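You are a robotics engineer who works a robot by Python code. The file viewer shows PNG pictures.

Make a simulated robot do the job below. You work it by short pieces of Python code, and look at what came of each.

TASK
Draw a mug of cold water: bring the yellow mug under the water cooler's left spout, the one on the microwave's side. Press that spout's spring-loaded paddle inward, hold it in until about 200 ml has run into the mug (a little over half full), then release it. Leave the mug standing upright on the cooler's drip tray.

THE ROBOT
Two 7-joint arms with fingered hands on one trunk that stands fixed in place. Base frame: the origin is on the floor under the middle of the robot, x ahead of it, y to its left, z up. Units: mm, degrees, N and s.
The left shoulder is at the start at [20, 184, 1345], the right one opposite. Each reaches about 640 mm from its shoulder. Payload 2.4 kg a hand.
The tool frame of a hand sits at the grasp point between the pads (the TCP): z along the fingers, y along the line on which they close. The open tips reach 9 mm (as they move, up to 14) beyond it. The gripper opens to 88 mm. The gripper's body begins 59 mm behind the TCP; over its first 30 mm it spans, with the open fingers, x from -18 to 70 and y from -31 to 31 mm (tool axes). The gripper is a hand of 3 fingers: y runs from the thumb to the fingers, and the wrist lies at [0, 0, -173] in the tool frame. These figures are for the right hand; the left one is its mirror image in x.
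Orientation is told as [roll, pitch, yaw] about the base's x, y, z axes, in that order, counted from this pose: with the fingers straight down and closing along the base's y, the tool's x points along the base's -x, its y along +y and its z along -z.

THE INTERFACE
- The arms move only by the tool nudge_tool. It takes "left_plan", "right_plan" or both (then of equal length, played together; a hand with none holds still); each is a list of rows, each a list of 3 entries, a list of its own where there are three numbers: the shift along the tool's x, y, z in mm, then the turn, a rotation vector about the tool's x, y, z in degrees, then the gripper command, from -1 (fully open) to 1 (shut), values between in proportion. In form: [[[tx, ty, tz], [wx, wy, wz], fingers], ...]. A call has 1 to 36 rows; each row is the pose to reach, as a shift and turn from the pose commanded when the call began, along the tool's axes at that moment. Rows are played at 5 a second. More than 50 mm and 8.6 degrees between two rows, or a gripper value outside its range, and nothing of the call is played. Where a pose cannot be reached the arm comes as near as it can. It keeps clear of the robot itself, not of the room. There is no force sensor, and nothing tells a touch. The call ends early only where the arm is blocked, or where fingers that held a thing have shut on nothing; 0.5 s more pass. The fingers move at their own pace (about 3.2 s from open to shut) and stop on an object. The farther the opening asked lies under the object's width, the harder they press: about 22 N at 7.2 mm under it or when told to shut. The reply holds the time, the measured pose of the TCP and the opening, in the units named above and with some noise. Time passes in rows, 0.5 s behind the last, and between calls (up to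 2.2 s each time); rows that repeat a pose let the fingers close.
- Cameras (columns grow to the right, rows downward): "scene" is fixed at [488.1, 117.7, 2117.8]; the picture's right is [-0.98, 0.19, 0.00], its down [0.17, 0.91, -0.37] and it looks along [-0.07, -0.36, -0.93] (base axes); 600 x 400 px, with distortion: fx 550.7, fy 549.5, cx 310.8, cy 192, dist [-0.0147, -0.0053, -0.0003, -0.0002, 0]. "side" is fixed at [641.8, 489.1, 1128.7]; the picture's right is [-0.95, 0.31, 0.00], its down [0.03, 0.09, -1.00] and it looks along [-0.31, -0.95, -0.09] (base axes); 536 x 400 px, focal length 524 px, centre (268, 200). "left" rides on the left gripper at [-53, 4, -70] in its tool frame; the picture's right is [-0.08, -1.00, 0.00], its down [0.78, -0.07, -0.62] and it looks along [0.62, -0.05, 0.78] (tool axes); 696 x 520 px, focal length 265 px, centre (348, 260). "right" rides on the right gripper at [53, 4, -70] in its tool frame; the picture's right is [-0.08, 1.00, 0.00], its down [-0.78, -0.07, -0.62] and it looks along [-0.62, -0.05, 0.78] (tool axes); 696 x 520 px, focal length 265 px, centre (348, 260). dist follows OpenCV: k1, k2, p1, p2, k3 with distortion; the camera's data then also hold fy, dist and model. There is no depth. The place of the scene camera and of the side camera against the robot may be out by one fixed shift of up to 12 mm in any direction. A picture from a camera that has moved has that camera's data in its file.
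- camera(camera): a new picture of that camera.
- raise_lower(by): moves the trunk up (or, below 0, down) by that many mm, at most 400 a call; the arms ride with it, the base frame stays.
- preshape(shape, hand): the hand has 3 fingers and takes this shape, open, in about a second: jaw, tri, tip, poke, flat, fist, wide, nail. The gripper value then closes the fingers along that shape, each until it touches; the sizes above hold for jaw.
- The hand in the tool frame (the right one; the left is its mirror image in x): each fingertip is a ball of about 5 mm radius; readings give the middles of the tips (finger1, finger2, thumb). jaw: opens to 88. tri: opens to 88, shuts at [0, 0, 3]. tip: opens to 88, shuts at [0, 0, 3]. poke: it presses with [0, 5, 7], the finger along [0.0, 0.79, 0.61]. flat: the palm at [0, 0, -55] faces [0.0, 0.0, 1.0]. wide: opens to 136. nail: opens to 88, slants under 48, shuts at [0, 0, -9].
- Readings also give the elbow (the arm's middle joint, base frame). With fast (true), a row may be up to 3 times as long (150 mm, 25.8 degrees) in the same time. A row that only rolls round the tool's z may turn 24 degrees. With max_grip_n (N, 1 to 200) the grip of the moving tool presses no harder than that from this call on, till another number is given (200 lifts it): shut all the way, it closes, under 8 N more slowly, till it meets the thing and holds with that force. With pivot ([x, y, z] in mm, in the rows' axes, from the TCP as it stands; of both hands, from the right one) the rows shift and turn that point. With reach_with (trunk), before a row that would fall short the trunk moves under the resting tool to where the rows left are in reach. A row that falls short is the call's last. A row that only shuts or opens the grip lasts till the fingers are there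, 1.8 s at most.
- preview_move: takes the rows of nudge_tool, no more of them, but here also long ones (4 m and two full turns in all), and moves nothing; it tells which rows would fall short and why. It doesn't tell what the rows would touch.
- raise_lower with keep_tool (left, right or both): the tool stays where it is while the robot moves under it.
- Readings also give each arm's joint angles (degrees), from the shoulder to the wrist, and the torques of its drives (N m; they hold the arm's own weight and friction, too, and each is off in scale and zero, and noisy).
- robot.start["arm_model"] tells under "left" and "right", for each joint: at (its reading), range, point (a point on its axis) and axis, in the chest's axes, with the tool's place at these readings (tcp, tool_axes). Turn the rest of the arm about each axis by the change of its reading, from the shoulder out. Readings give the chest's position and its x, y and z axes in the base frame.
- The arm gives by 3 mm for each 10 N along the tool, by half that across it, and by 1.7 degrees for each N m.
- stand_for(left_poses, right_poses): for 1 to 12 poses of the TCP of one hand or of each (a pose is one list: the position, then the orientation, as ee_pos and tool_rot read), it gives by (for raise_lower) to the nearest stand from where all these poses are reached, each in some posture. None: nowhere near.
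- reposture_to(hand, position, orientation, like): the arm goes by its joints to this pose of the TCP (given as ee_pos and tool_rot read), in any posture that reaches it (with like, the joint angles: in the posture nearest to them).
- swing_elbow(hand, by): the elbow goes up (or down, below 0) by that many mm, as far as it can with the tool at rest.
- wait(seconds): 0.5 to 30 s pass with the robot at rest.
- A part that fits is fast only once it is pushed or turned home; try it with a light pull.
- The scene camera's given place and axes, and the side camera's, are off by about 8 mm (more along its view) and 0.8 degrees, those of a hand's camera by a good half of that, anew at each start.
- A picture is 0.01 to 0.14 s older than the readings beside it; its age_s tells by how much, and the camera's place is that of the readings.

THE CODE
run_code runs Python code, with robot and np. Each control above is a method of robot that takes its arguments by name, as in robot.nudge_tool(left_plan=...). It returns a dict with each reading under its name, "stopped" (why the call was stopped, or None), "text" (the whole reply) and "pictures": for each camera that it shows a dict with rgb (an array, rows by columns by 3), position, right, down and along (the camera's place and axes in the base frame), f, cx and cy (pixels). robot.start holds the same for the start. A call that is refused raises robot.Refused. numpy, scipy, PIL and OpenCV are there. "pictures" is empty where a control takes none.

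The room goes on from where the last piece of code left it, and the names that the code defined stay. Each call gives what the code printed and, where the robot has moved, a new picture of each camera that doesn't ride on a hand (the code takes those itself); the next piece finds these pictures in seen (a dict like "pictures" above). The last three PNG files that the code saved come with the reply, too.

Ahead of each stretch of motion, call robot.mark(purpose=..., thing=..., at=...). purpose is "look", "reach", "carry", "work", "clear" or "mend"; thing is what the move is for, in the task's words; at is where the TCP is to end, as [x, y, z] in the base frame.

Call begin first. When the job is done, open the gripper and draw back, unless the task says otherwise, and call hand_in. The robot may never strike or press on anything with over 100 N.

Request:
begin()

```text
The code runs in /workdir/runs/start0.
time_s: 0.0
left_ee_pos: [276.2, -15.3, 1207.9]
left_tool_rot: [0.0, 0.0, 0.2]
left_opening: 87.9
left_shape: jaw
left_fingertips: [[-8.6, 48.6, 2.6], [7.9, 49.2, 2.3], [-0.5, -49.4, 3.4]]
left_joint angles: [117.8, 7.6, 69.2, 103.4, 114.7, 69.1, -3.9]
left_joint torques: [6.59, 1.19, 2.75, -1.15, -0.03, 0.0, -0.01]
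left_elbow: [240.6, 193.4, 1449.5]
right_ee_pos: [215.0, -245.4, 1207.7]
right_tool_rot: [0.0, 0.0, 0.0]
right_opening: 88.2
right_shape: jaw
right_fingertips: [[8.6, 49.2, 4.4], [-8.4, 49.2, 3.9], [0.2, -49.5, 2.6]]
right_joint angles: [169.5, 20.1, -10.0, 140.2, -36.5, -30.5, -71.6]
right_joint torques: [2.77, -1.97, 0.86, -0.83, 0.07, -0.02, -0.02]
right_elbow: [86.3, -270.5, 1561.5]
trunk travel left (down, up): [-559.0, 271.0]
chest position: [0.2, -1.0, 1344.5]
chest axes: [[1.0, 0.0004, -0.0002], [-0.0004, 1.0, 0.0001], [0.0002, -0.0001, 1.0]]
at 0 s; pictures: scene, side
```

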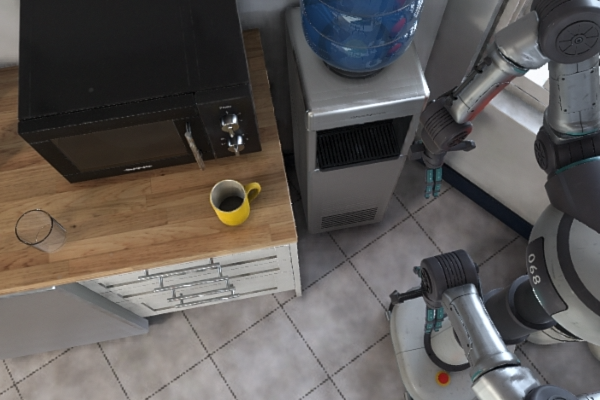

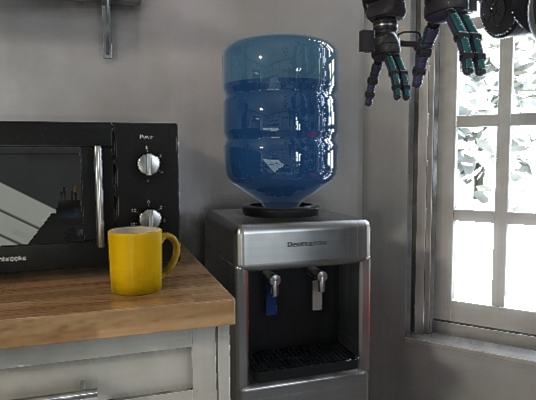

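```python
from PIL import Image
import cv2, json
print(robot.start.keys())
print(robot.start['arm_model'])
for c in ['scene','side']:
    p=robot.start['pictures'][c]
    print({k:v for k,v in p.items() if k!='rgb'})
P0={}
for c in ['left','right']:
    r=robot.camera(camera=c); p=r['pictures'][c]; P0[c]=p
    print({k:v for k,v in p.items() if k!='rgb'})
    Image.fromarray(p['rgb']).save(c+'0.png')
def crop(p,box,s,name):
    im=Image.fromarray(p['rgb']).crop(box); im=im.resize((im.width*s,im.height*s),Image.BICUBIC); im.save(name)
crop(robot.start['pictures']['side'],(90,180,400,400),4,'side_c.png')
```

```text
dict_keys(['stopped', 'text', 'time_s', 'left_ee_pos', 'left_tool_rot', 'left_opening', 'left_shape', 'left_fingertips', 'left_joint angles', 'left_joint torques', 'left_elbow', 'right_ee_pos', 'right_tool_rot', 'right_opening', 'right_shape', 'right_fingertips', 'right_joint angles', 'right_joint torques', 'right_elbow', 'trunk travel left (down, up)', 'chest position', 'chest axes', 'pictures', 'arm_model'])
{'left': {'at': [117.83, 7.62, 69.24, 103.44, 114.7, 69.14, -3.88], 'range': [[-66.0, 170.0], [-23.0, 147.0], [-147.0, 147.0], [2.0, 144.0], [-164.0, 164.0], [-115.0, 115.0], [-172.0, 172.0]], 'point': [[19.7, 123.3, 0.2], [19.7, 184.4, 0.2], [82.6, 193.9, 33.4], [236.6, 191.9, 104.2], [265.1, 123.7, 89.3], [274.7, -16.2, 35.9], [274.7, -16.2, -19.1]], 'axis': [[0.0, -1.0, 0.0001], [-0.467, 0.0001, 0.8842], [-0.8764, -0.1326, -0.4629], [0.3952, 0.3513, -0.8488], [-0.064, 0.9323, 0.3561], [0.9977, 0.0683, 0.0004], [-0.0004, 0.0, 1.0]], 'slides': [False, False, False, False, False, False, False], 'tcp': [274.8, -16.2, -137.2], 'tool_axes': [[-1.0, -0.0006, -0.0004], [-0.0006, 1.0, 0.0], [0.0004, 0.0, -1.0]]}, 'right': {'at': [169.5, 20.11, -10.03, 140.21,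 -36.51, -30.46, -71.61], 'range': [[-66.0, 170.0], [-23.0, 147.0], [-147.0, 147.0], [2.0, 144.0], [-164.0, 164.0], [-115.0, 115.0], [-172.0, 172.0]], 'point': [[19.7, -123.1, 0.2], [19.7, -184.2, 0.3], [32.0, -208.9, 66.5], [85.7, -270.7, 214.9], [141.8, -268.5, 164.7], [214.1, -244.6, 35.3], [214.1, -244.6, -19.7]], 'axis': [[0.0, -1.0, 0.0001], [0.9833, 0.0, -0.182], [0.1709, -0.3438, 0.9234], [0.2329, 0.9247, 0.3012], [0.4813, 0.1595, -0.8619], [0.3155, -0.9489, 0.0006], [0.0004, -0.0005, -1.0]], 'slides': [False, False, False, False, False, False, False], 'tcp': [214.2, -244.6, -137.8], 'tool_axes': [[-1.0, 0.0, -0.0004], [0.0, 1.0, -0.0005], [0.0004, -0.0005, -1.0]]}}
{'position': array([ 488.1,  117.7, 2117.8]), 'right': array([-0.9827,  0.1852,  0.    ]), 'down': array([ 0.1719,  0.9126, -0.371 ]), 'along': array([-0.0687, -0.3646, -0.9286]), 'f': 550.7, 'cx': 310.8, 'cy': 192.0, 'fy': 549.5, 'dist': array([-0.0147, -0.0053, -0.0003, -0.0002,  0.    ]), 'model': 'radial', 'age_s': 0.048}
{'position': array([ 641.8,  489.1, 1128.7]), 'right': array([-0.9504,  0.311 ,  0.    ]), 'down': array([ 0.0293,  0.0897, -0.9955]), 'along': array([-0.3096, -0.9462, -0.0944]), 'f': 523.9, 'cx': 268.0, 'cy': 200.0, 'age_s': 0.034}
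{'position': array([ 327.7,  -12. , 1278.3]), 'right': array([ 0.0868, -0.9962, -0.0011]), 'down': array([-0.7797, -0.0685,  0.6225]), 'along': array([-0.6202, -0.0532, -0.7827]), 'f': 264.8, 'cx': 348.0, 'cy': 260.0, 'age_s': 0.026}
{'position': array([ 161.7, -239.3, 1277.3]), 'right': array([ 0.0854,  0.9963, -0.0012]), 'down': array([ 0.7807, -0.0661,  0.6214]), 'along': array([ 0.619 , -0.054 , -0.7835]), 'f': 264.8, 'cx': 348.0, 'cy': 260.0, 'age_s': 0.034}
at 0 s; pictures: left0.png, right0.png, side_c.png
```

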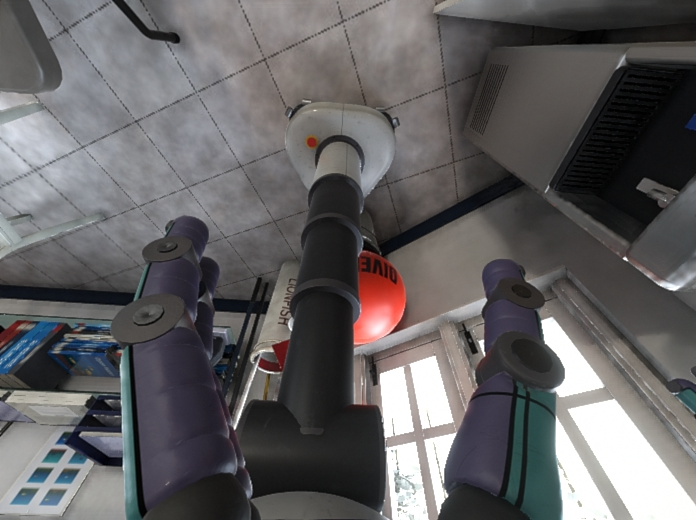

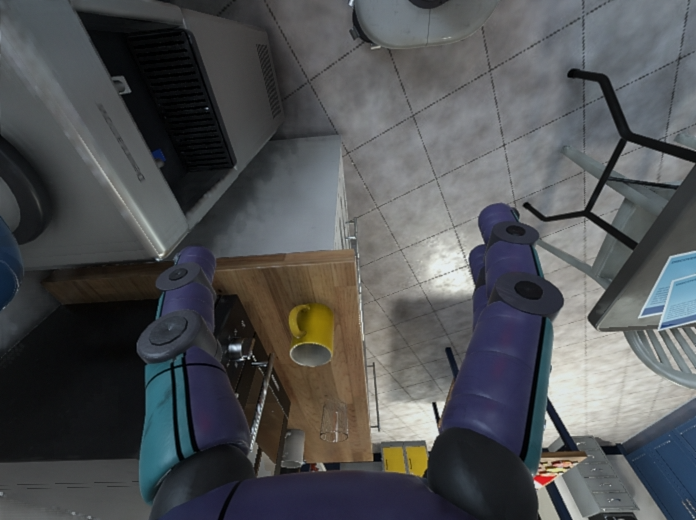

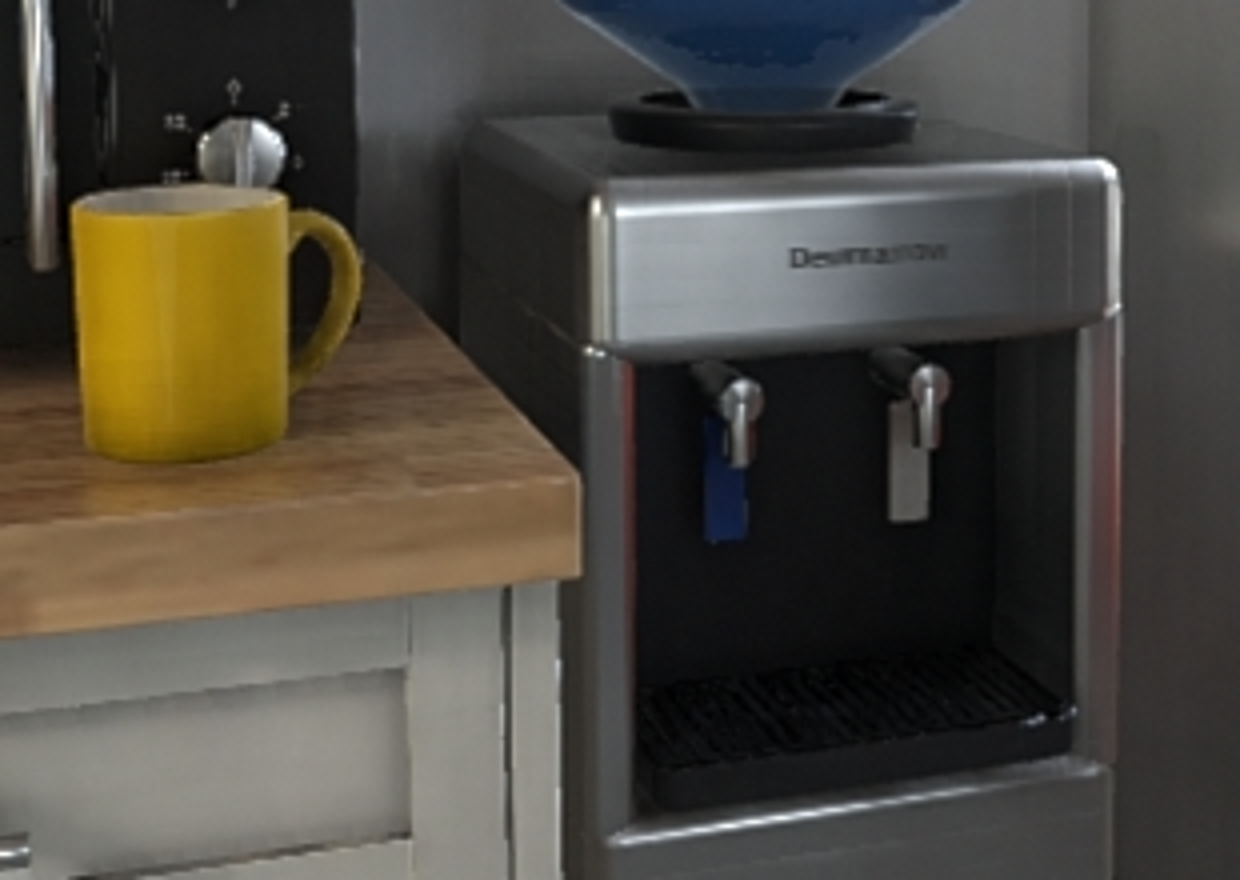

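```python
P0['scene']=robot.start['pictures']['scene'];P0['side']=robot.start['pictures']['side']
def ray(p,u,v):
    x=(u-p['cx'])/p['f']; y=(v-p['cy'])/p.get('fy',p['f'])
    if 'dist' in p:
        K=np.array([[p['f'],0,p['cx']],[0,p['fy'],p['cy']],[0,0,1]])
        x,y=cv2.undistortPoints(np.array([[[u,v]]],float),K,np.array(p['dist'])).ravel()
    d=np.array(p['right'])*x+np.array(p['down'])*y+np.array(p['along'])
    return np.array(p['position'],float),d/np.linalg.norm(d)
def proj(p,X):
    X=np.atleast_2d(np.array(X,float))-p['position']
    z=X@p['along']; x=X@p['right']/z; y=X@p['down']/z
    if 'dist' in p:
        k1,k2,p1,p2,k3=p['dist']; r2=x*x+y*y; f=1+k1*r2+k2*r2*r2
        x,y=x*f+2*p1*x*y+p2*(r2+2*x*x), y*f+p1*(r2+2*y*y)+2*p2*x*y
    return np.c_[p['cx']+p['f']*x,p['cy']+p.get('fy',p['f'])*y]
def tri(obs):
    A=np.zeros((3,3));b=np.zeros(3)
    for p,u,v in obs:
        o,d=ray(p,u,v);M=np.eye(3)-np.outer(d,d);A+=M;b+=M@o
    X=np.linalg.solve(A,b)
    return X,[np.round(proj(p,X)[0]-[u,v],1) for p,u,v in obs]
def onz(p,u,v,z):
    o,d=ray(p,u,v);return o+d*(z-o[2])/d[2]
from PIL import ImageDraw
def crop(p,box,s,name,gamma=1.0,pts=None,grid=10):
    a=p['rgb'].astype(float)/255
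    a=(a**gamma*255).astype(np.uint8)
    im=Image.fromarray(a).crop(box); im=im.resize((im.width*s,im.height*s),Image.BICUBIC)
    d=ImageDraw.Draw(im)
    if grid:
      for u in range((box[0]//grid+1)*grid,box[2],grid):
        x=(u-box[0]+.5)*s; d.line([x,0,x,6],fill=(255,0,0)); 
        if u%(2*grid)==0:d.text((x-8,7),str(u),fill=(255,60,60))
      for v in range((box[1]//grid+1)*grid,box[3],grid):
        y=(v-box[1]+.5)*s; d.line([0,y,6,y],fill=(255,0,0)); 
        if v%(2*grid)==0:d.text((8,y-5),str(v),fill=(255,60,60))
    if pts is not None:
        for u,v in proj(p,pts):
            x=(u-box[0]+.5)*s;y=(v-box[1]+.5)*s; d.ellipse([x-1.5,y-1.5,x+1.5,y+1.5],fill=(255,0,255))
    im.save(name)
crop(P0['scene'],(190,80,440,250),5,'a.png',0.7)
crop(P0['right'],(60,0,370,380),3,'b.png',0.6)
crop(P0['left'],(496,30,696,300),4,'c.png',0.6)
```

```text
at 0 s; pictures: a.png, b.png, c.png
```

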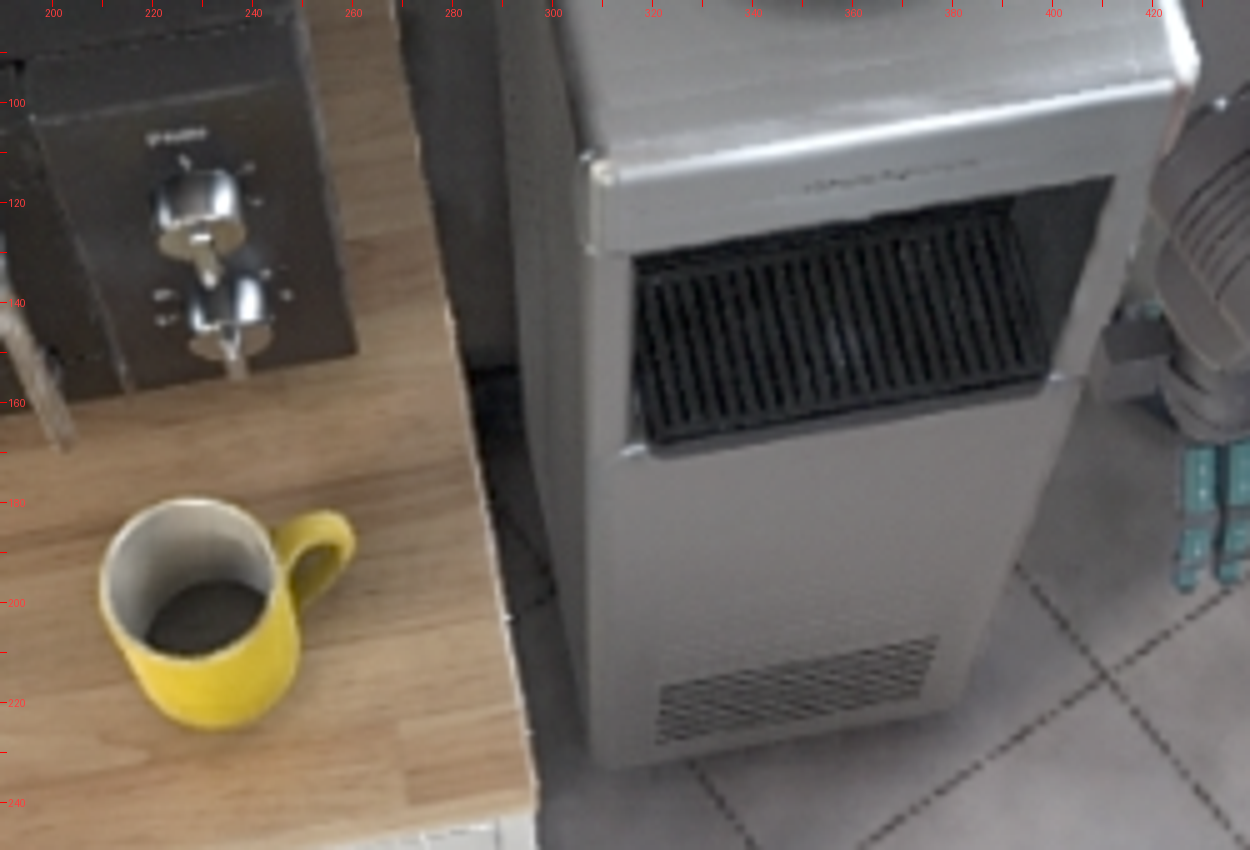

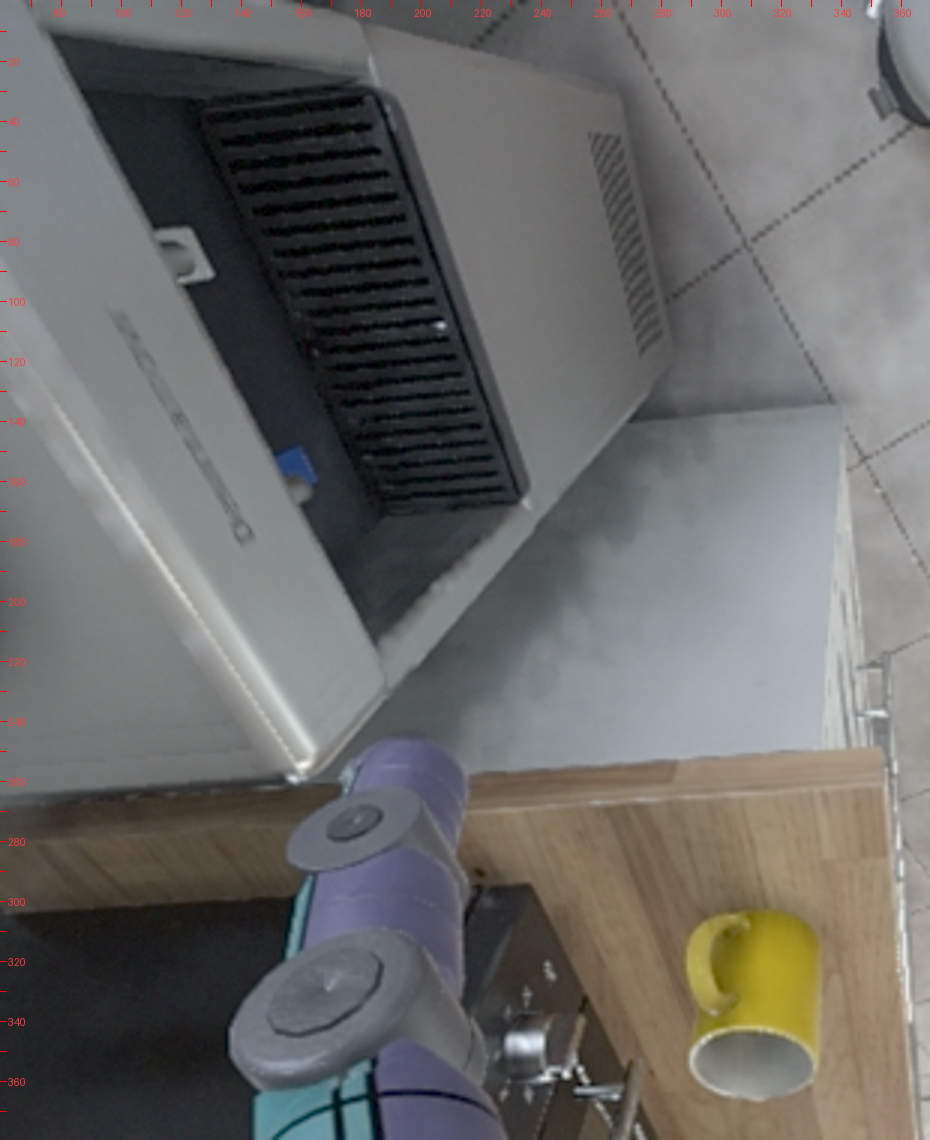

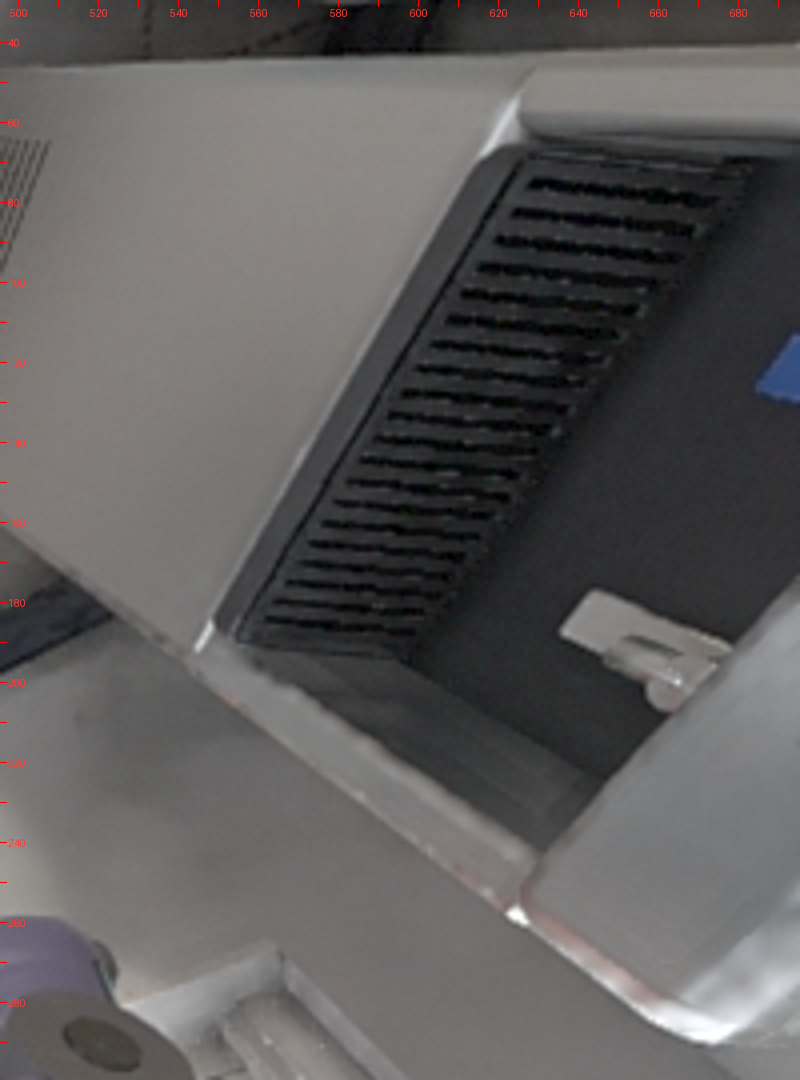

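```python
def avg(c,n=6):
    ps=[robot.camera(camera=c)['pictures'][c] for i in range(n)]
    p=dict(ps[-1]); p['rgb']=np.mean([q['rgb'] for q in ps],0).round().astype(np.uint8)
    for k in ['position','right','down','along']: p[k]=np.mean([q[k] for q in ps],0)
    return p
for c in ['scene','side','left','right']: P0[c]=avg(c)
crop(P0['side'],(225,210,385,400),6,'a.png',0.55)
crop(P0['side'],(95,210,245,340),7,'b.png',0.8)
crop(P0['side'],(340,0,536,130),6,'c.png',0.6)
print(robot.camera(camera='side')['text'])
```

```text
taken
at 0 s; pictures: a.png, b.png, c.png
```

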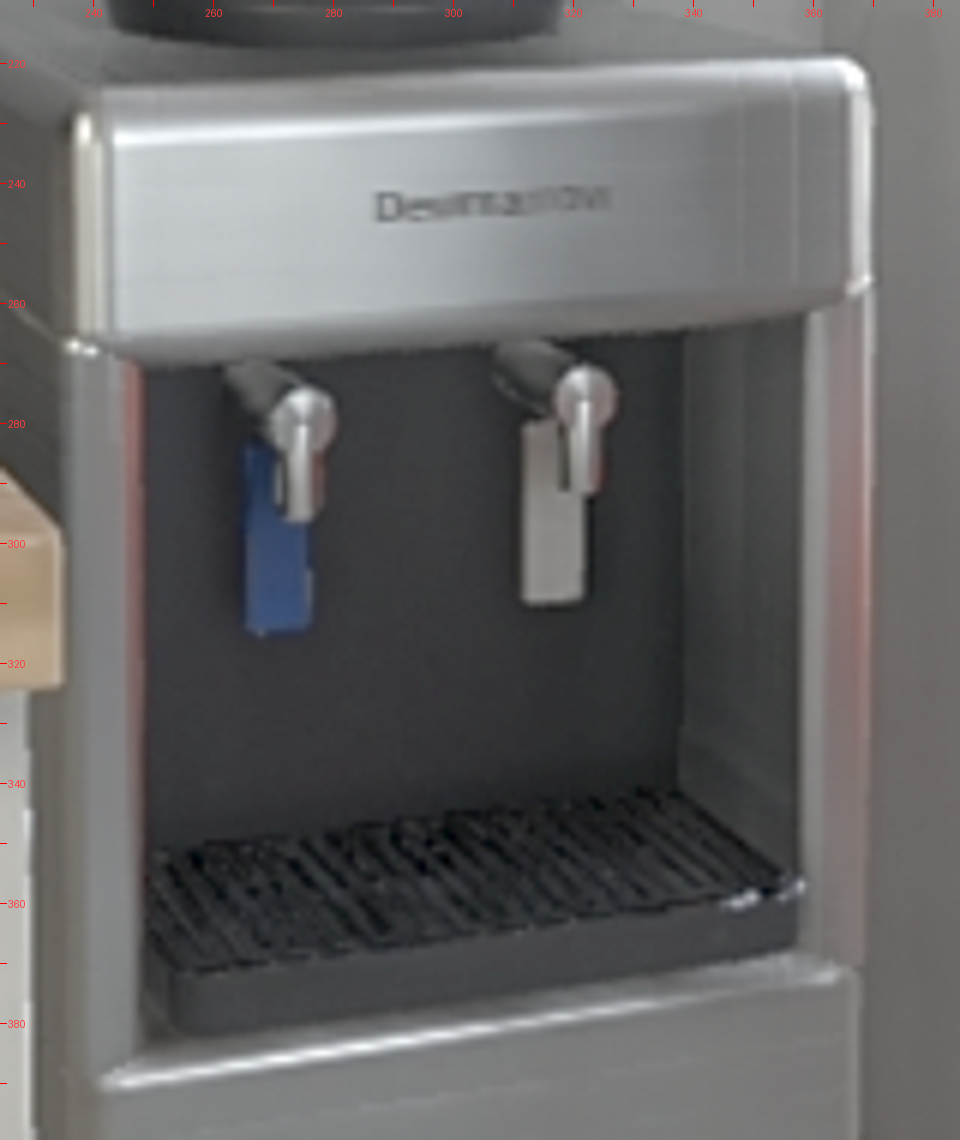

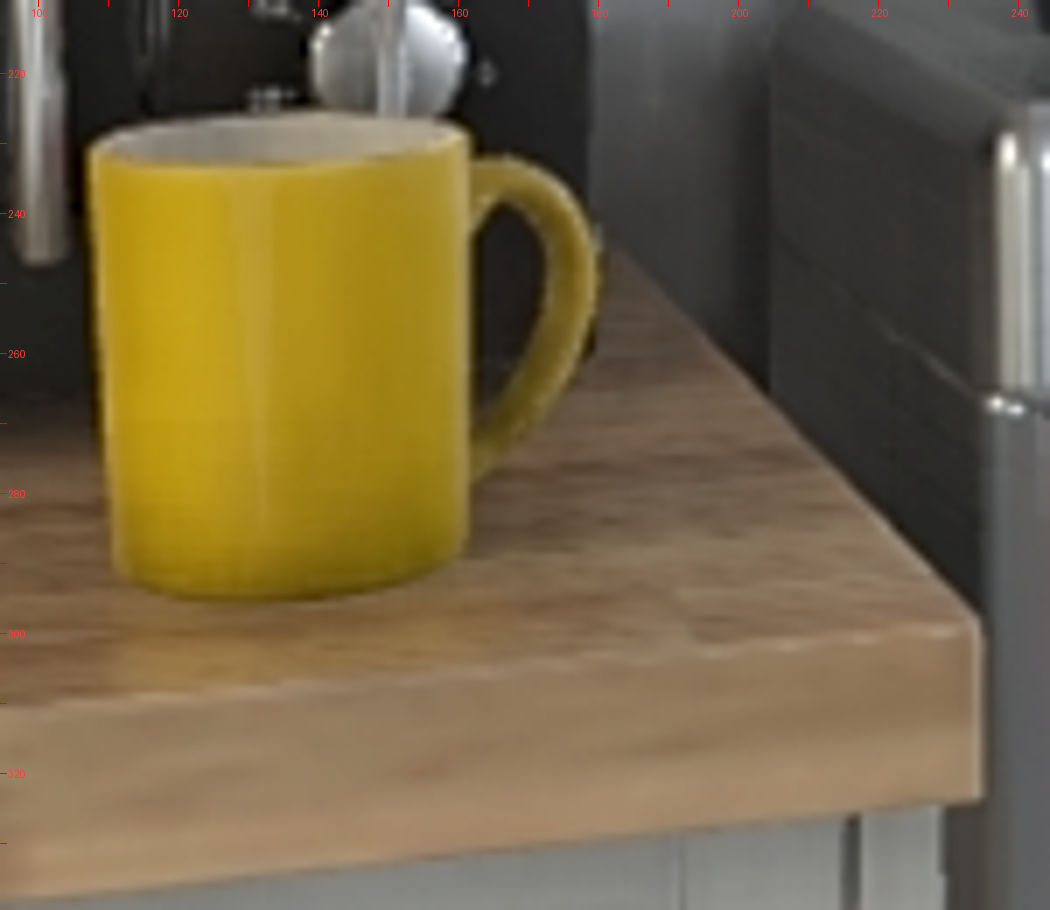

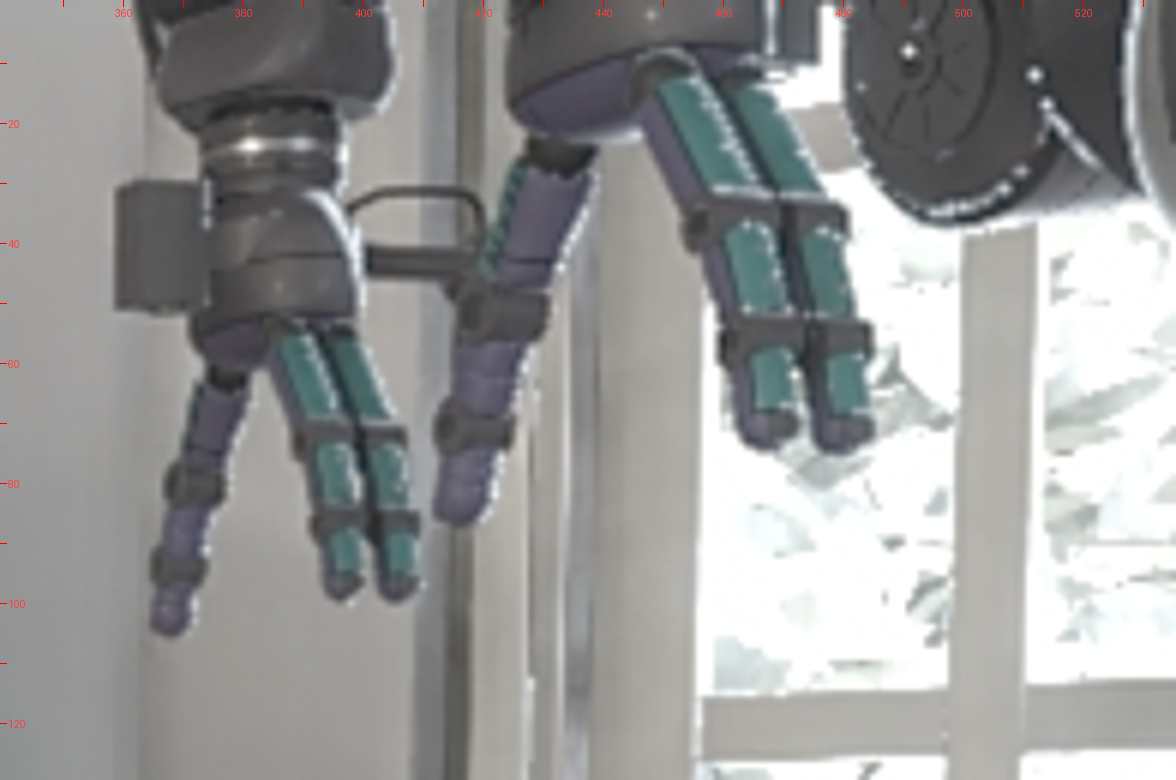

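```python
from scipy.optimize import least_squares
from scipy.spatial.transform import Rotation as Rot
def adj(p,d):
    q=dict(p);R=Rot.from_rotvec(np.radians(d[3:])).as_matrix()
    q['position']=p['position']+d[:3]
    for k in ['right','down','along']: q[k]=R@p[k]
    return q
known=[('side',[215,-295,1204.7],367.8,102.5),('side',[223.4,-196.2,1204.3],396.7,96.5),('side',[206.6,-196.2,1204.3],405.8,97),
('side',[276.2,-65,1204.9],416.2,83.3),('side',[284.4,33.7,1204.9],467.5,70),('side',[268,33.7,1204.9],479.5,70.7),
('scene',[223.4,-196.2,1204.3],426.9,195.1),('scene',[206.6,-196.2,1204.3],435.7,193.9)]
pts={'ctop':{'side':(234.5,298.8),'right':(353.8,261.2)},
'cbot':{'side':(234.6,323.5),'right':(353.2,248.8),'scene':(296.9,242.5)},
'w+':{'side':(311.7,310.2),'left':(644.5,177),'right':(131.2,91.8)},
'w-':{'side':(322,309.7),'left':(635.3,187.5),'right':(123.5,75.5)},
'b+':{'side':(265.5,315),'left':(694.8,113.3)},
'b-':{'side':(276.5,314.3),'left':(684.3,126.5),'right':(160.5,148.5)},
'tbr':{'side':(337.8,341.2),'left':(598.5,193.3),'right':(123.8,33.5)},
'rim':{'scene':(227.7,195.3),'side':(134.5,229.5),'right':(310.2,353.8)},
'v1':{'scene':(321.5,217.1),'right':(273.2,117.8)},
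'v2':{'scene':(376.7,207.1),'right':(255.5,44.2)},
'wnoz':{'side':(321.5,291),'left':(648,193)},
'wball':{'side':(322,275.5),'left':(662,201.5)},
'D':{'side':(288.5,244),'right':(139.8,176),'scene':(351,117)},
'tfl':{'side':(254,371),'right':(231,166.5),'scene':(320,167.5),'left':(626.5,67.5)},
'tfr':{'side':(356,357.5),'right':(184,29.5),'scene':(398,154),'left':(554,189)},
}
cams=['scene','side','left','right']
names=list(pts)
X0=np.array([tri([(P0[c],*uv) for c,uv in pts[n].items()])[0] for n in names])
def res(x):
    C={c:adj(P0[c],x[6*i:6*i+6]) for i,c in enumerate(cams)}
    r=[]
    for i,c in enumerate(cams):
        s=(8,0.5) if i<2 else (2.5,0.3)
        r+=list(x[6*i:6*i+3]/s[0])+list(x[6*i+3:6*i+6]/s[1])
    for c,X,u,v in known: r+=list((proj(C[c],X)[0]-[u,v])/0.8)
    for j,n in enumerate(names):
        for c,uv in pts[n].items(): r+=list((proj(C[c],x[24+3*j:27+3*j])[0]-uv)/0.8)
    return np.array(r)
s=least_squares(res,np.r_[np.zeros(24),X0.ravel()],loss='soft_l1')
np.set_printoptions(precision=1,suppress=True,linewidth=150)
print(np.round(s.x[:24].reshape(4,6),2))
C={c:adj(P0[c],s.x[6*i:6*i+6]) for i,c in enumerate(cams)}
DC={c:s.x[6*i:6*i+6] for i,c in enumerate(cams)}
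for j,n in enumerate(names): print(n,X0[j],tri([(C[c],*uv) for c,uv in pts[n].items()]))
print(res(s.x)[24:40])
```

```text
[[ 6.1  1.   0.6 -0.1  0.1 -0.1]
 [ 0.6 -6.3 -6.7 -0.5 -0.2  0. ]
 [ 1.1 -0.2 -1.7  0.5 -0.1 -0. ]
 [-0.2  0.5  0.1 -0.  -0.1  0.2]]
ctop [ 453.2 -253.7  909.5] (array([ 455.9, -252.8,  909.5]), [array([-0.3, -0.3]), array([ 0.1, -0.3])])
cbot [ 452.8 -253.1  871.7] (array([ 456.2, -252.7,  871.9]), [array([-0.3, -0. ]), array([ 0.4, -0.3]), array([-0. , -0.3])])
w+ [ 182.6 -602.   765.7] (array([ 186.2, -599.1,  766.1]), [array([-0.1, -0.3]), array([-0.4, -0.5]), array([-0.5, -0.5])])
w- [ 159.8 -600.2  765.7] (array([ 163.5, -597.4,  766. ]), [array([-0.9, -0.5]), array([-0.9, -0. ]), array([-0.2, -1.1])])
b+ [ 290.1 -616.2  758.3] (array([ 296. , -601.2,  764.7]), [array([0.1, 0.1]), array([ 0.2, -0.2])])
b- [ 271.6 -598.8  766.9] (array([ 274.8, -595.6,  767.5]), [array([-1. , -0.7]), array([-1.6,  0.3]), array([-0.1, -0.7])])
tbr [ 105.1 -629.6  673.1] (array([ 109.5, -626. ,  674.5]), [array([-1. , -0.2]), array([-1.7,  1. ]), array([0. , 0.9])])
rim [ 586.4 -344.9 1005.9] (array([ 589.4, -344. , 1006.3]), [array([-0.1,  0.4]), array([0.3, 0.2]), array([-0.4,  0.3])])
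v1 [ 327.8 -522.9  221.2] (array([ 331. , -523.9,  218.3]), [array([0.1, 0.2]), array([-0.2,  0.1])])
v2 [ 123.1 -521.3  229.7] (array([ 125.5, -523.3,  224.8]), [array([-0.1, -0.1]), array([ 0.1, -0.1])])
wnoz [ 163.5 -589.3  809.4] (array([ 172.2, -574.2,  814.9]), [array([0.3, 0.1]), array([ 0.5, -0.3])])
wball [ 164.8 -581.1  847. ] (array([ 173.3, -566.4,  851.7]), [array([0.8, 0.3]), array([ 1.5, -0.8])])
D [ 266.9 -523.3  935. ] (array([ 270.3, -523.7,  935.3]), [array([-0.1,  0.2]), array([0.4, 0.6]), array([ 0.4, -0.2])])
tfl [ 343.8 -521.2  674.1] (array([ 347. , -519.2,  675.2]), [array([0.5, 0.5]), array([ 0.9, -0.2]), array([-0.6,  0. ]), array([1.7, 0.7])])
tfr [ 109.2 -520.7  673.2] (array([ 113.1, -519.3,  673.6]), [array([0.5, 0.4]), array([0.3, 1. ]), array([0.4, 0.1]), array([0.8, 0. ])])
[ 0.1  0.3 -0.9 -0.   0.2 -0.3  0.8 -0.2 -1.2  0.2  0.6  0.2 -0.4  0.3 -0.  -0.2]
at 0 s; pictures: none, as the robot has not moved
```

```python
def toolR(rpy): return Rot.from_euler('xyz',rpy,degrees=True).as_matrix()@np.diag([-1,1,-1.])
def onplane(p,u,v,X0,n):
    o,d=ray(p,u,v);n=np.array(n,float);return o+d*((np.array(X0)-o)@n)/(d@n)
T0=np.array([214.7,-245.2,1207.5]);R0=toolR([0,0,0])
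for nm,uv,x in [('th dip',(177.5,273),8),('th pip',(168.5,329),8.5),('f dip',(513,232),16),('f pip',(527,291),16.5)]:
    print(nm,R0.T@(onplane(C['right'],*uv,T0+R0[:,0]*x,R0[:,0])-T0))
print(proj(C['right'],[T0+R0@np.array(t) for t in [[8.4,49.2,3],[-8.4,49.2,3],[0,-49.5,3]]]))
def circ(c,r,z,n=48):
    a=np.linspace(0,2*np.pi,n,endpoint=False);return np.c_[c[0]+r*np.cos(a),c[1]+r*np.sin(a),np.full(n,z)]
M=np.array([589.4,-344.])
mp=np.r_[circ(M,41,1006.3),circ(M,40,910)]
crop(C['side'],(95,215,195,305),10,'a.png',0.8,mp)
crop(C['scene'],(200,170,270,232),14,'b.png',0.8,mp)
crop(C['right'],(275,295,345,375),12,'c.png',0.8,mp)
```

```text
th dip [  8.  -45.5 -14. ]
th pip [  8.5 -36.8 -33.9]
f dip [ 16.   42.8 -16.2]
f pip [ 16.5  35.8 -35.9]
[[496.7 217.9]
 [483.9 259.9]
 [201.8 258.8]]
at 0 s; pictures: a.png, b.png, c.png
```

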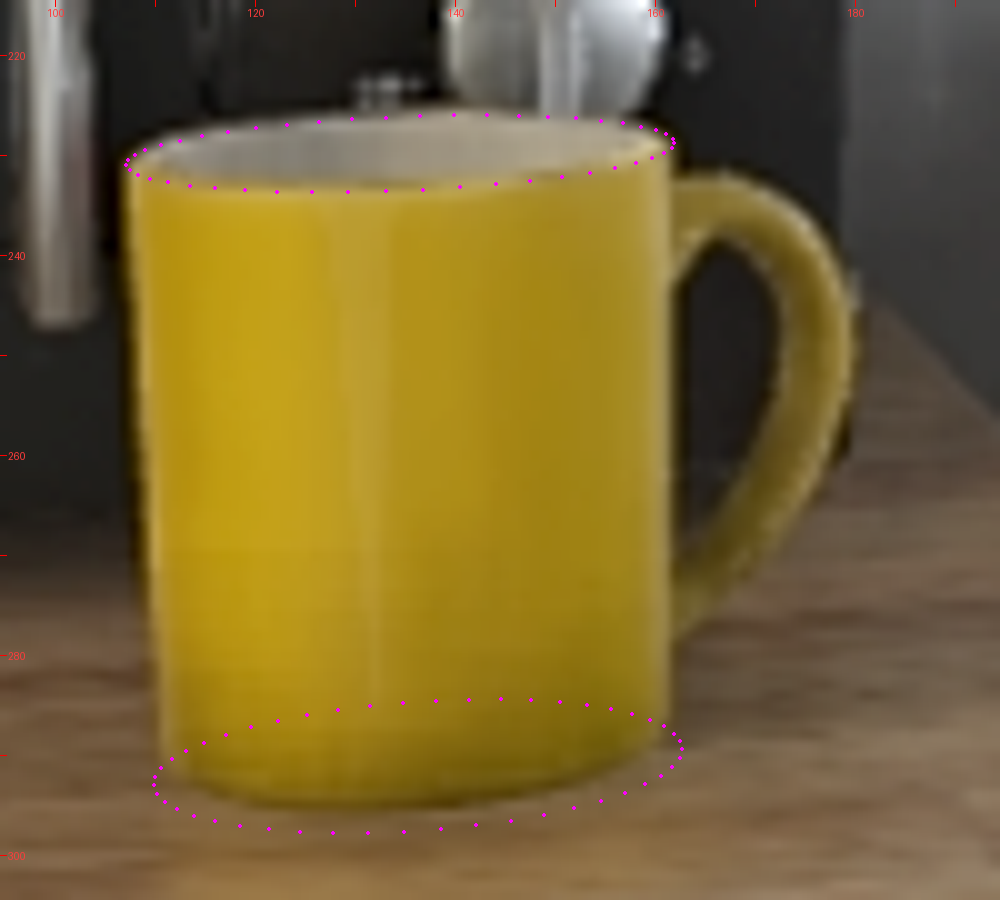

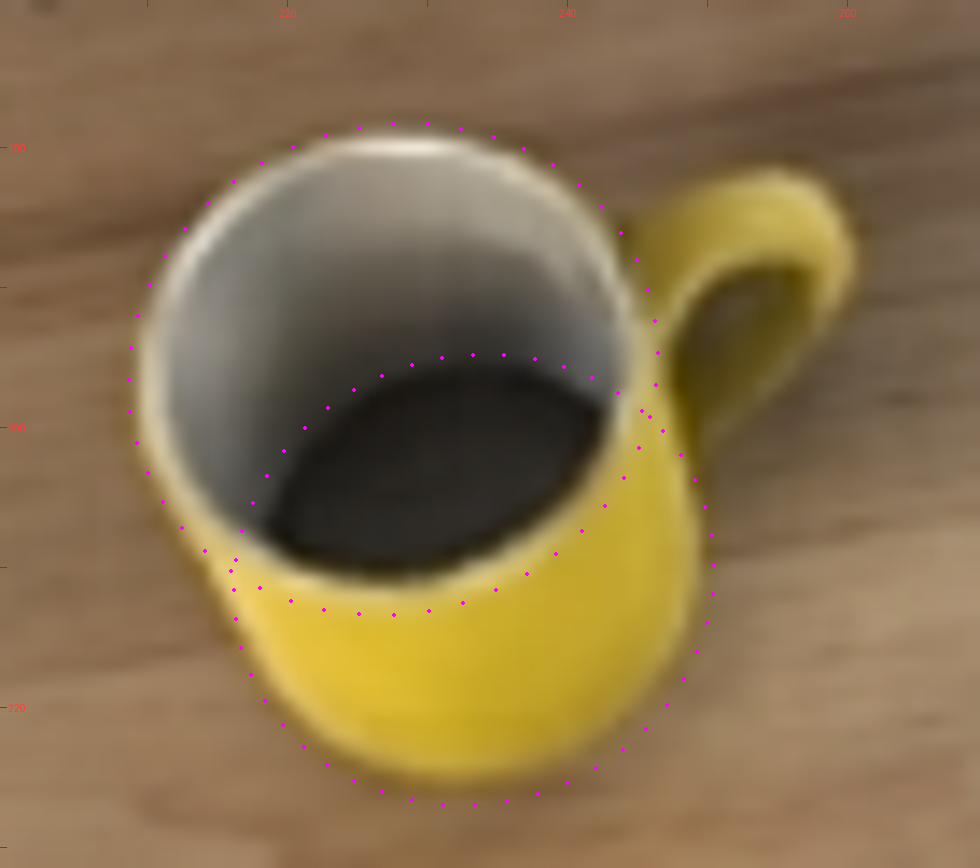

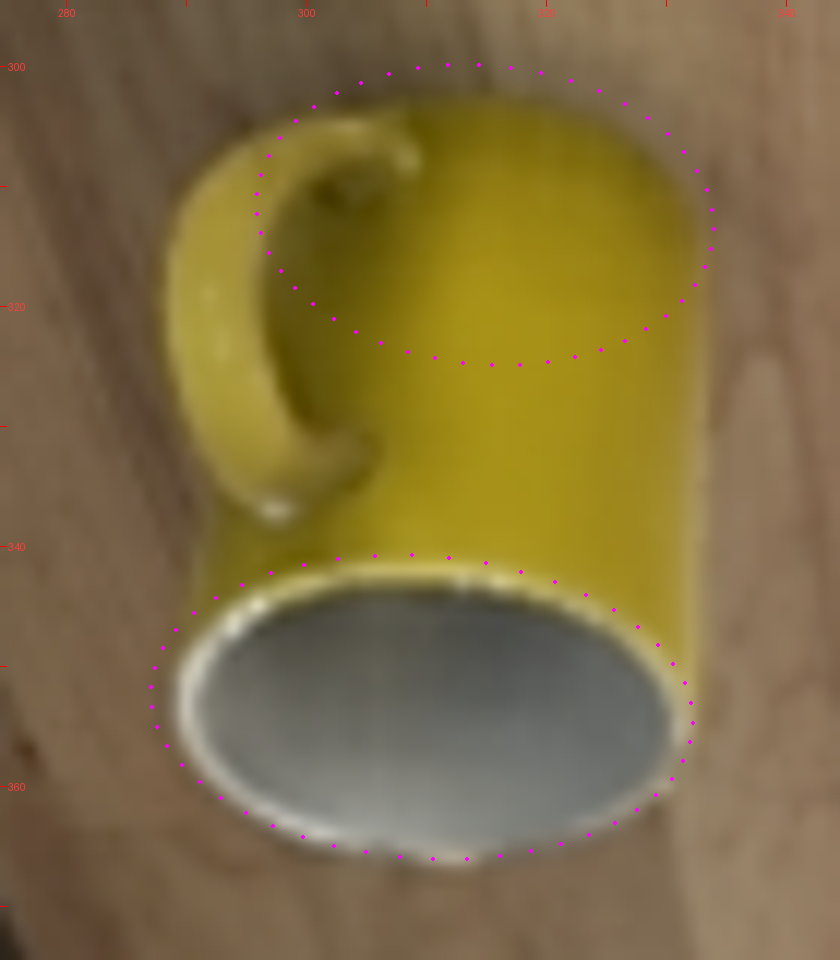

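```python
M=np.array([589.8,-343.5])
sp=[(675,175),(720,172),(770,185),(810,220),(840,270),(855,330),(848,400),(815,480),(770,555),(720,605),(675,640)]
sp=[(95+x/10-.5,215+y/10-.5) for x,y in sp]
def handle(ang):
    a=np.radians(ang);e=np.array([np.cos(a),np.sin(a),0]);n=np.array([-e[1],e[0],0])
    H=np.array([onplane(C['side'],u,v,[*M,0]-n*3,n) for u,v in sp])+n*3
    return H,e,n
H,e,n=handle(204)
print(np.c_[(H-[*M,0])@e,H[:,2]])
mp=np.r_[circ(M,39.5,1006),circ(M,38,914),H+n*6,H-n*6]
crop(C['scene'],(200,170,270,232),14,'b.png',0.8,mp)
crop(C['right'],(275,295,345,375),12,'c.png',0.8,mp)
crop(C['scene'],(380,60,540,400),4,'a.png',0.7)
```

```text
[[ 46.2 998.2]
 [ 54.4 997.9]
 [ 63.7 994.8]
 [ 71.1 988.2]
 [ 76.6 979.3]
 [ 79.2 969. ]
 [ 77.6 957.6]
 [ 70.9 945.1]
 [ 62.1 934. ]
 [ 52.6 927.3]
 [ 44.2 922.9]]
at 0 s; pictures: b.png, c.png, a.png
```

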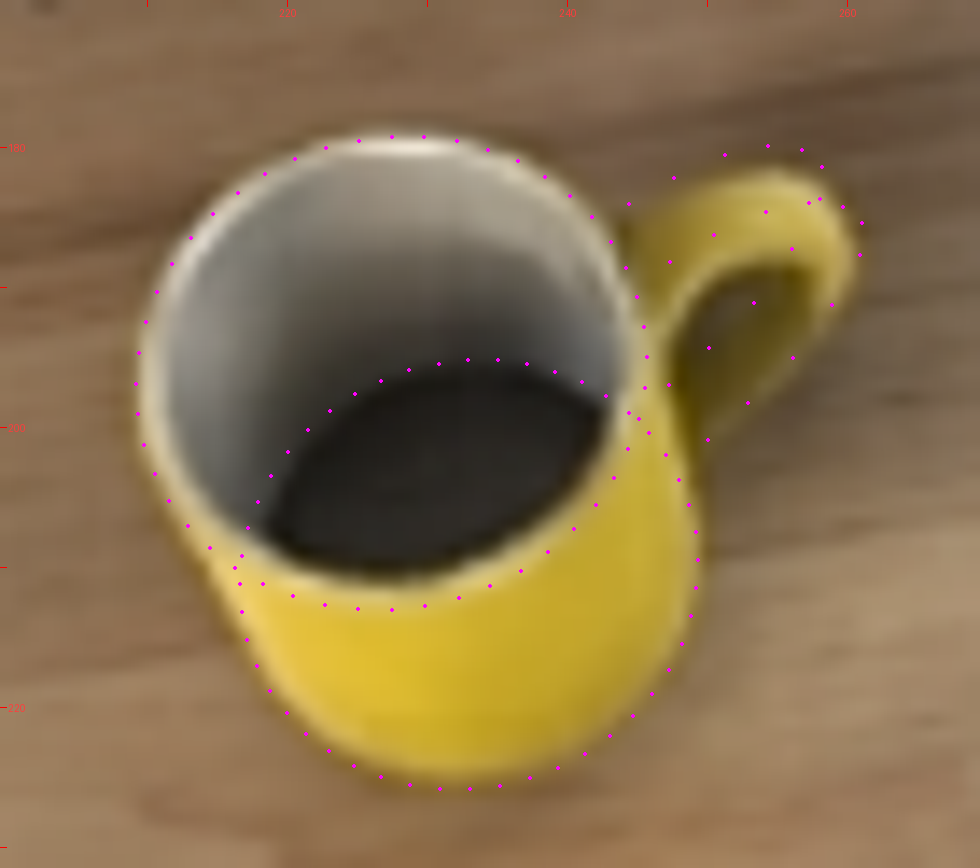

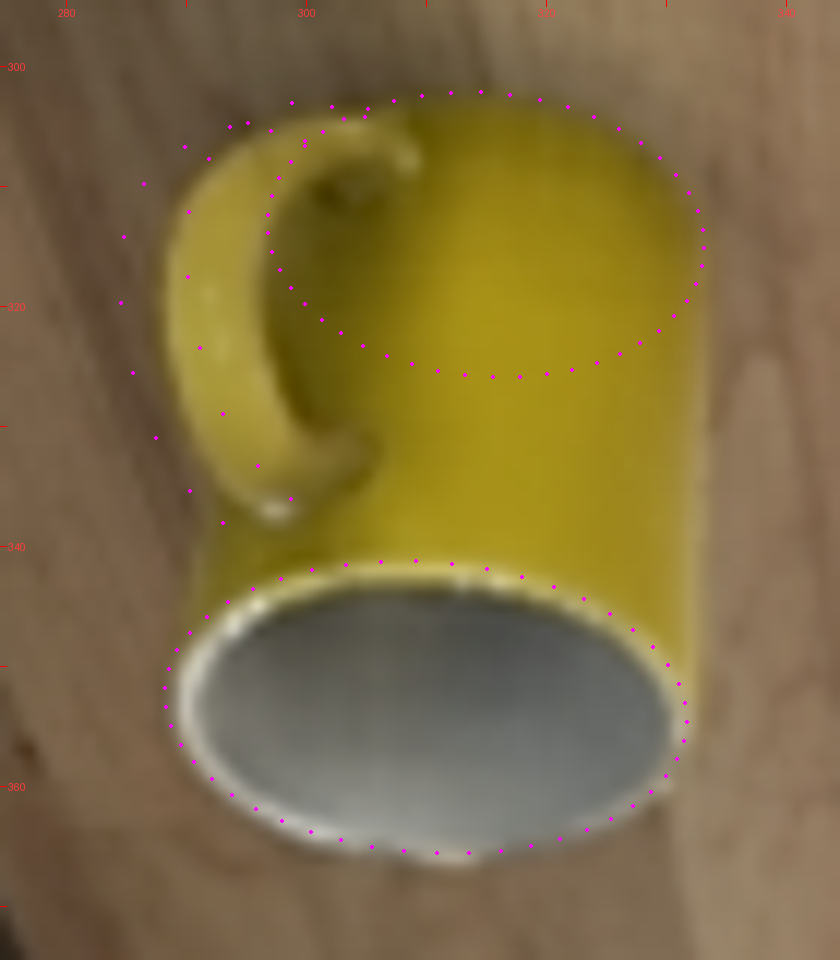

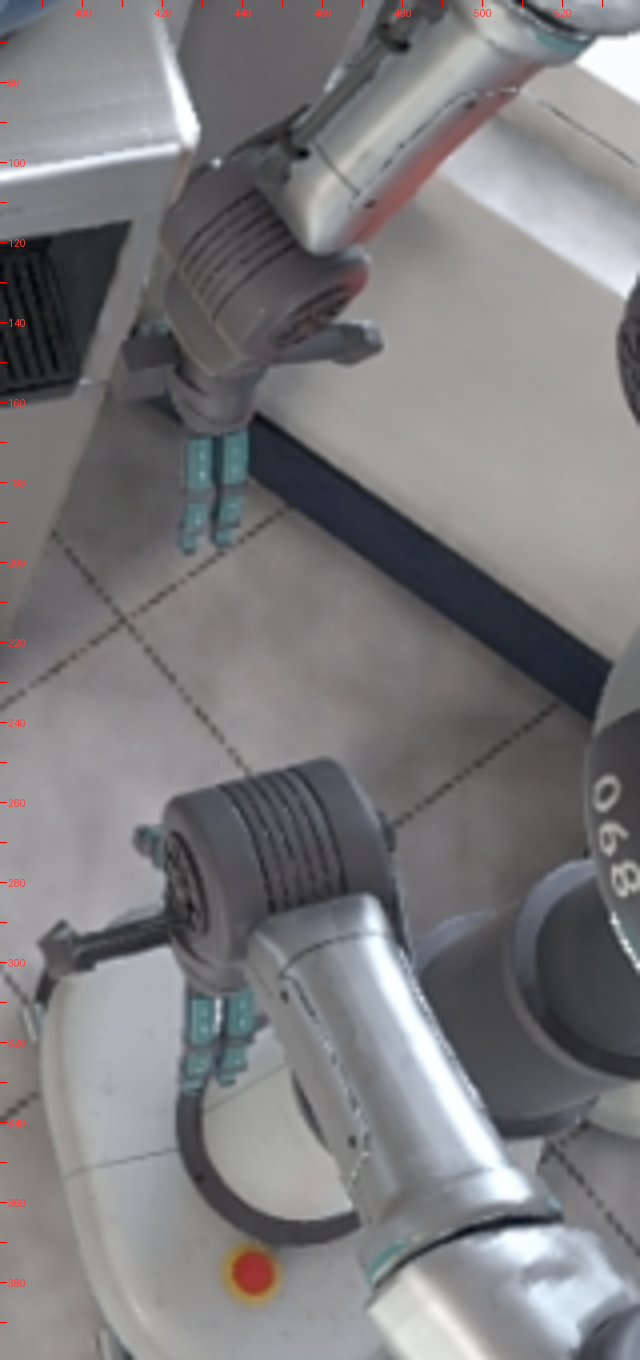

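```python
AM=robot.start['arm_model']['right']
def fk(q,AM=AM):
    R=np.eye(3);t=np.zeros(3);P=[]
    for i in range(7):
        a=np.array(AM['axis'][i]);a/=np.linalg.norm(a);p=np.array(AM['point'][i])
        P.append(R@p+t)
        Ri=Rot.from_rotvec(a*np.radians(q[i]-AM['at'][i])).as_matrix()
        t=R@(p-Ri@p)+t;R=R@Ri
    return R@np.array(AM['tcp'])+t,R@np.array(AM['tool_axes']).T,np.array(P)
def HR(yaw,pitch,roll=0):
    y,p=np.radians([yaw,pitch])
    z=np.array([np.cos(y)*np.cos(p),np.sin(y)*np.cos(p),-np.sin(p)])
    x=np.array([np.cos(y)*np.sin(p),np.sin(y)*np.sin(p),np.cos(p)])
    return np.c_[x,np.cross(z,x),z]@Rot.from_euler('z',roll,degrees=True).as_matrix()
def rpy(R): return Rot.from_matrix(R@np.diag([-1,1,-1.])).as_euler('xyz',degrees=True)
lo,hi=np.array(AM['range']).T
def ik(p,R,q0,chest):
    def f(q):
        t,Rq,_=fk(q)
        return np.r_[t+chest-p,3*np.degrees(Rot.from_matrix(Rq@R.T).as_rotvec()),0.02*(q-q0)]
    s=least_squares(f,np.clip(q0,lo+1,hi-1),bounds=(lo,hi));return s.x,np.linalg.norm(s.fun[:6]),fk(s.x)[2][3]+chest
ch=np.array([0.2,-1,1085])
rng=np.random.default_rng(0)
poses=[([582,-341.5,989],HR(-16,30)),([283,-548,753],HR(-70,30)),([306,-590,790],HR(-55,8))]
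for p,R in poses:
    print(p,rpy(R))
    for k in range(7):
        print('  ',*ik(np.array(p),R,rng.uniform(lo,hi)*0.6+np.array([20,0,0,20,0,0,0]),ch))
print(robot.stand_for(right_poses=[list(p)+list(rpy(R)) for p,R in poses])['text'])
S=C['side']
print('niche top',onplane(S,275,268.3,[0,-530,0],[0,1,0]),onplane(S,345,263.5,[0,-530,0],[0,1,0]))
print('niche sides',onplane(S,248.5,300,[0,-530,0],[0,1,0]),onplane(S,358.5,300,[0,-533,0],[0,1,0]))
for nm,uv in [('noz',(274,296)),('ball',(274.5,279.3)),('ptop',(271,283)),('pbot',(271,314.7))]: print(nm,onplane(S,*uv,[285,0,0],[1,0,0]))
```

```text
[582, -341.5, 989] [  0.  60. 164.]
   [112.    3.3 -29.3  54.   97.7 -11.7  15.3] 0.07464080335313832 [ 249.3 -211.7 1153.1]
   [ 115.3   13.    -8.6   54.1 -135.4    0.8 -132.3] 0.026148953923167014 [ 241.  -242.6 1161.1]
   [ 115.1   11.7  -11.1   54.1 -104.8    2.  -160.3] 0.023713119532245704 [ 242.  -238.6 1160.9]
   [ 99.4  39.6  65.8  54.1  58.3  32.4 -31.9] 0.10925364928223898 [ 218.7 -319.1 1107.2]
   [ 95.3  40.7  75.3  54.1  54.6  35.4 -35.4] 0.07220499646833915 [ 217.7 -321.8 1096.9]
   [ 80.2  40.2 109.   54.1  41.2  44.6 -48.4] 0.037778840454489766 [ 217.1 -320.8 1059.8]
   [ 115.1   12.   -10.6   54.  -110.8    1.8 -154.9] 0.1049007429127256 [ 241.8 -239.5 1160.9]
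[283, -548, 753] [ -0.  60. 110.]
   [  82.9   26.9  -22.3   76.9 -146.3  -38.9  -69.6] 0.01781202911398413 [ 224.2 -302.2 1035.5]
   [  82.5   26.   -23.3   76.9 -146.1  -38.3  -68.3] 0.05483229900960255 [ 225.4 -299.5 1033.9]
   [66.5 68.1 53.2 76.9 13.  59.  53.8] 0.05063181183946768 [ 113.3 -399.3 1027.6]
   [82.3 59.3 24.  76.9 19.9 55.6 67.6] 0.018015464562076363 [ 146.8 -385.4 1043.9]
   [86.  52.9 11.8 76.9 23.7 52.9 75.9] 0.019069135989705093 [ 166.5 -372.6 1049.3]
   [65.1 68.5 55.4 76.9 12.5 59.2 53.1] 0.028219332314888056 [ 111.4 -399.8 1026.4]
   [ 85.   32.1 -15.9  76.9  32.5  42.1 102.7] 0.030092268857592558 [ 215.9 -318.4 1042.8]
[306, -590, 790] [ -0.  82. 125.]
   [69.7 57.3 24.1 61.2 -4.7 63.6 84.7] 0.03878396620010554 [ 141.3 -380.7 1014.8]
   [ 32.2  38.1 127.7   2.   97.9 -39.9 -92.2] 32.92489199347879 [ 140.5 -316.7  923.7]
   [ 69.9  31.8 -23.5  61.2  26.3  58.3 115.7] 0.03642973737727082 [ 197.4 -320.1  994.6]
   [  35.7    9.4  -88.4   61.2 -111.2  -25.4  -21.9] 0.08904511554112018 [ 154.6 -250.1  896.6]
   [ 67.9  28.3 -29.4  61.2  30.7  56.3 120.1] 0.017262284048489843 [ 200.8 -310.   987.1]
   [71.3 55.  18.3 61.2 -1.7 63.8 87.7] 0.02886072976414564 [ 148.5 -376.3 1015.5]
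   [ 36.4  68.   87.2  61.2 -26.5  58.2  62.9] 0.03842019905805152 [  86.5 -397.3  993. ]
by: -300.0
niche top [ 297.7 -530.   885.3] [ 137.3 -530.   884. ]
niche sides [ 355.4 -530.   823.6] [ 102.2 -533.   799.1]
noz [ 285.  -574.9  813.8]
ball [ 285.  -571.   851.7]
ptop [ 285.  -595.2  837.8]
pbot [ 285.  -596.3  765.9]
at 0 s; pictures: scene, side
```

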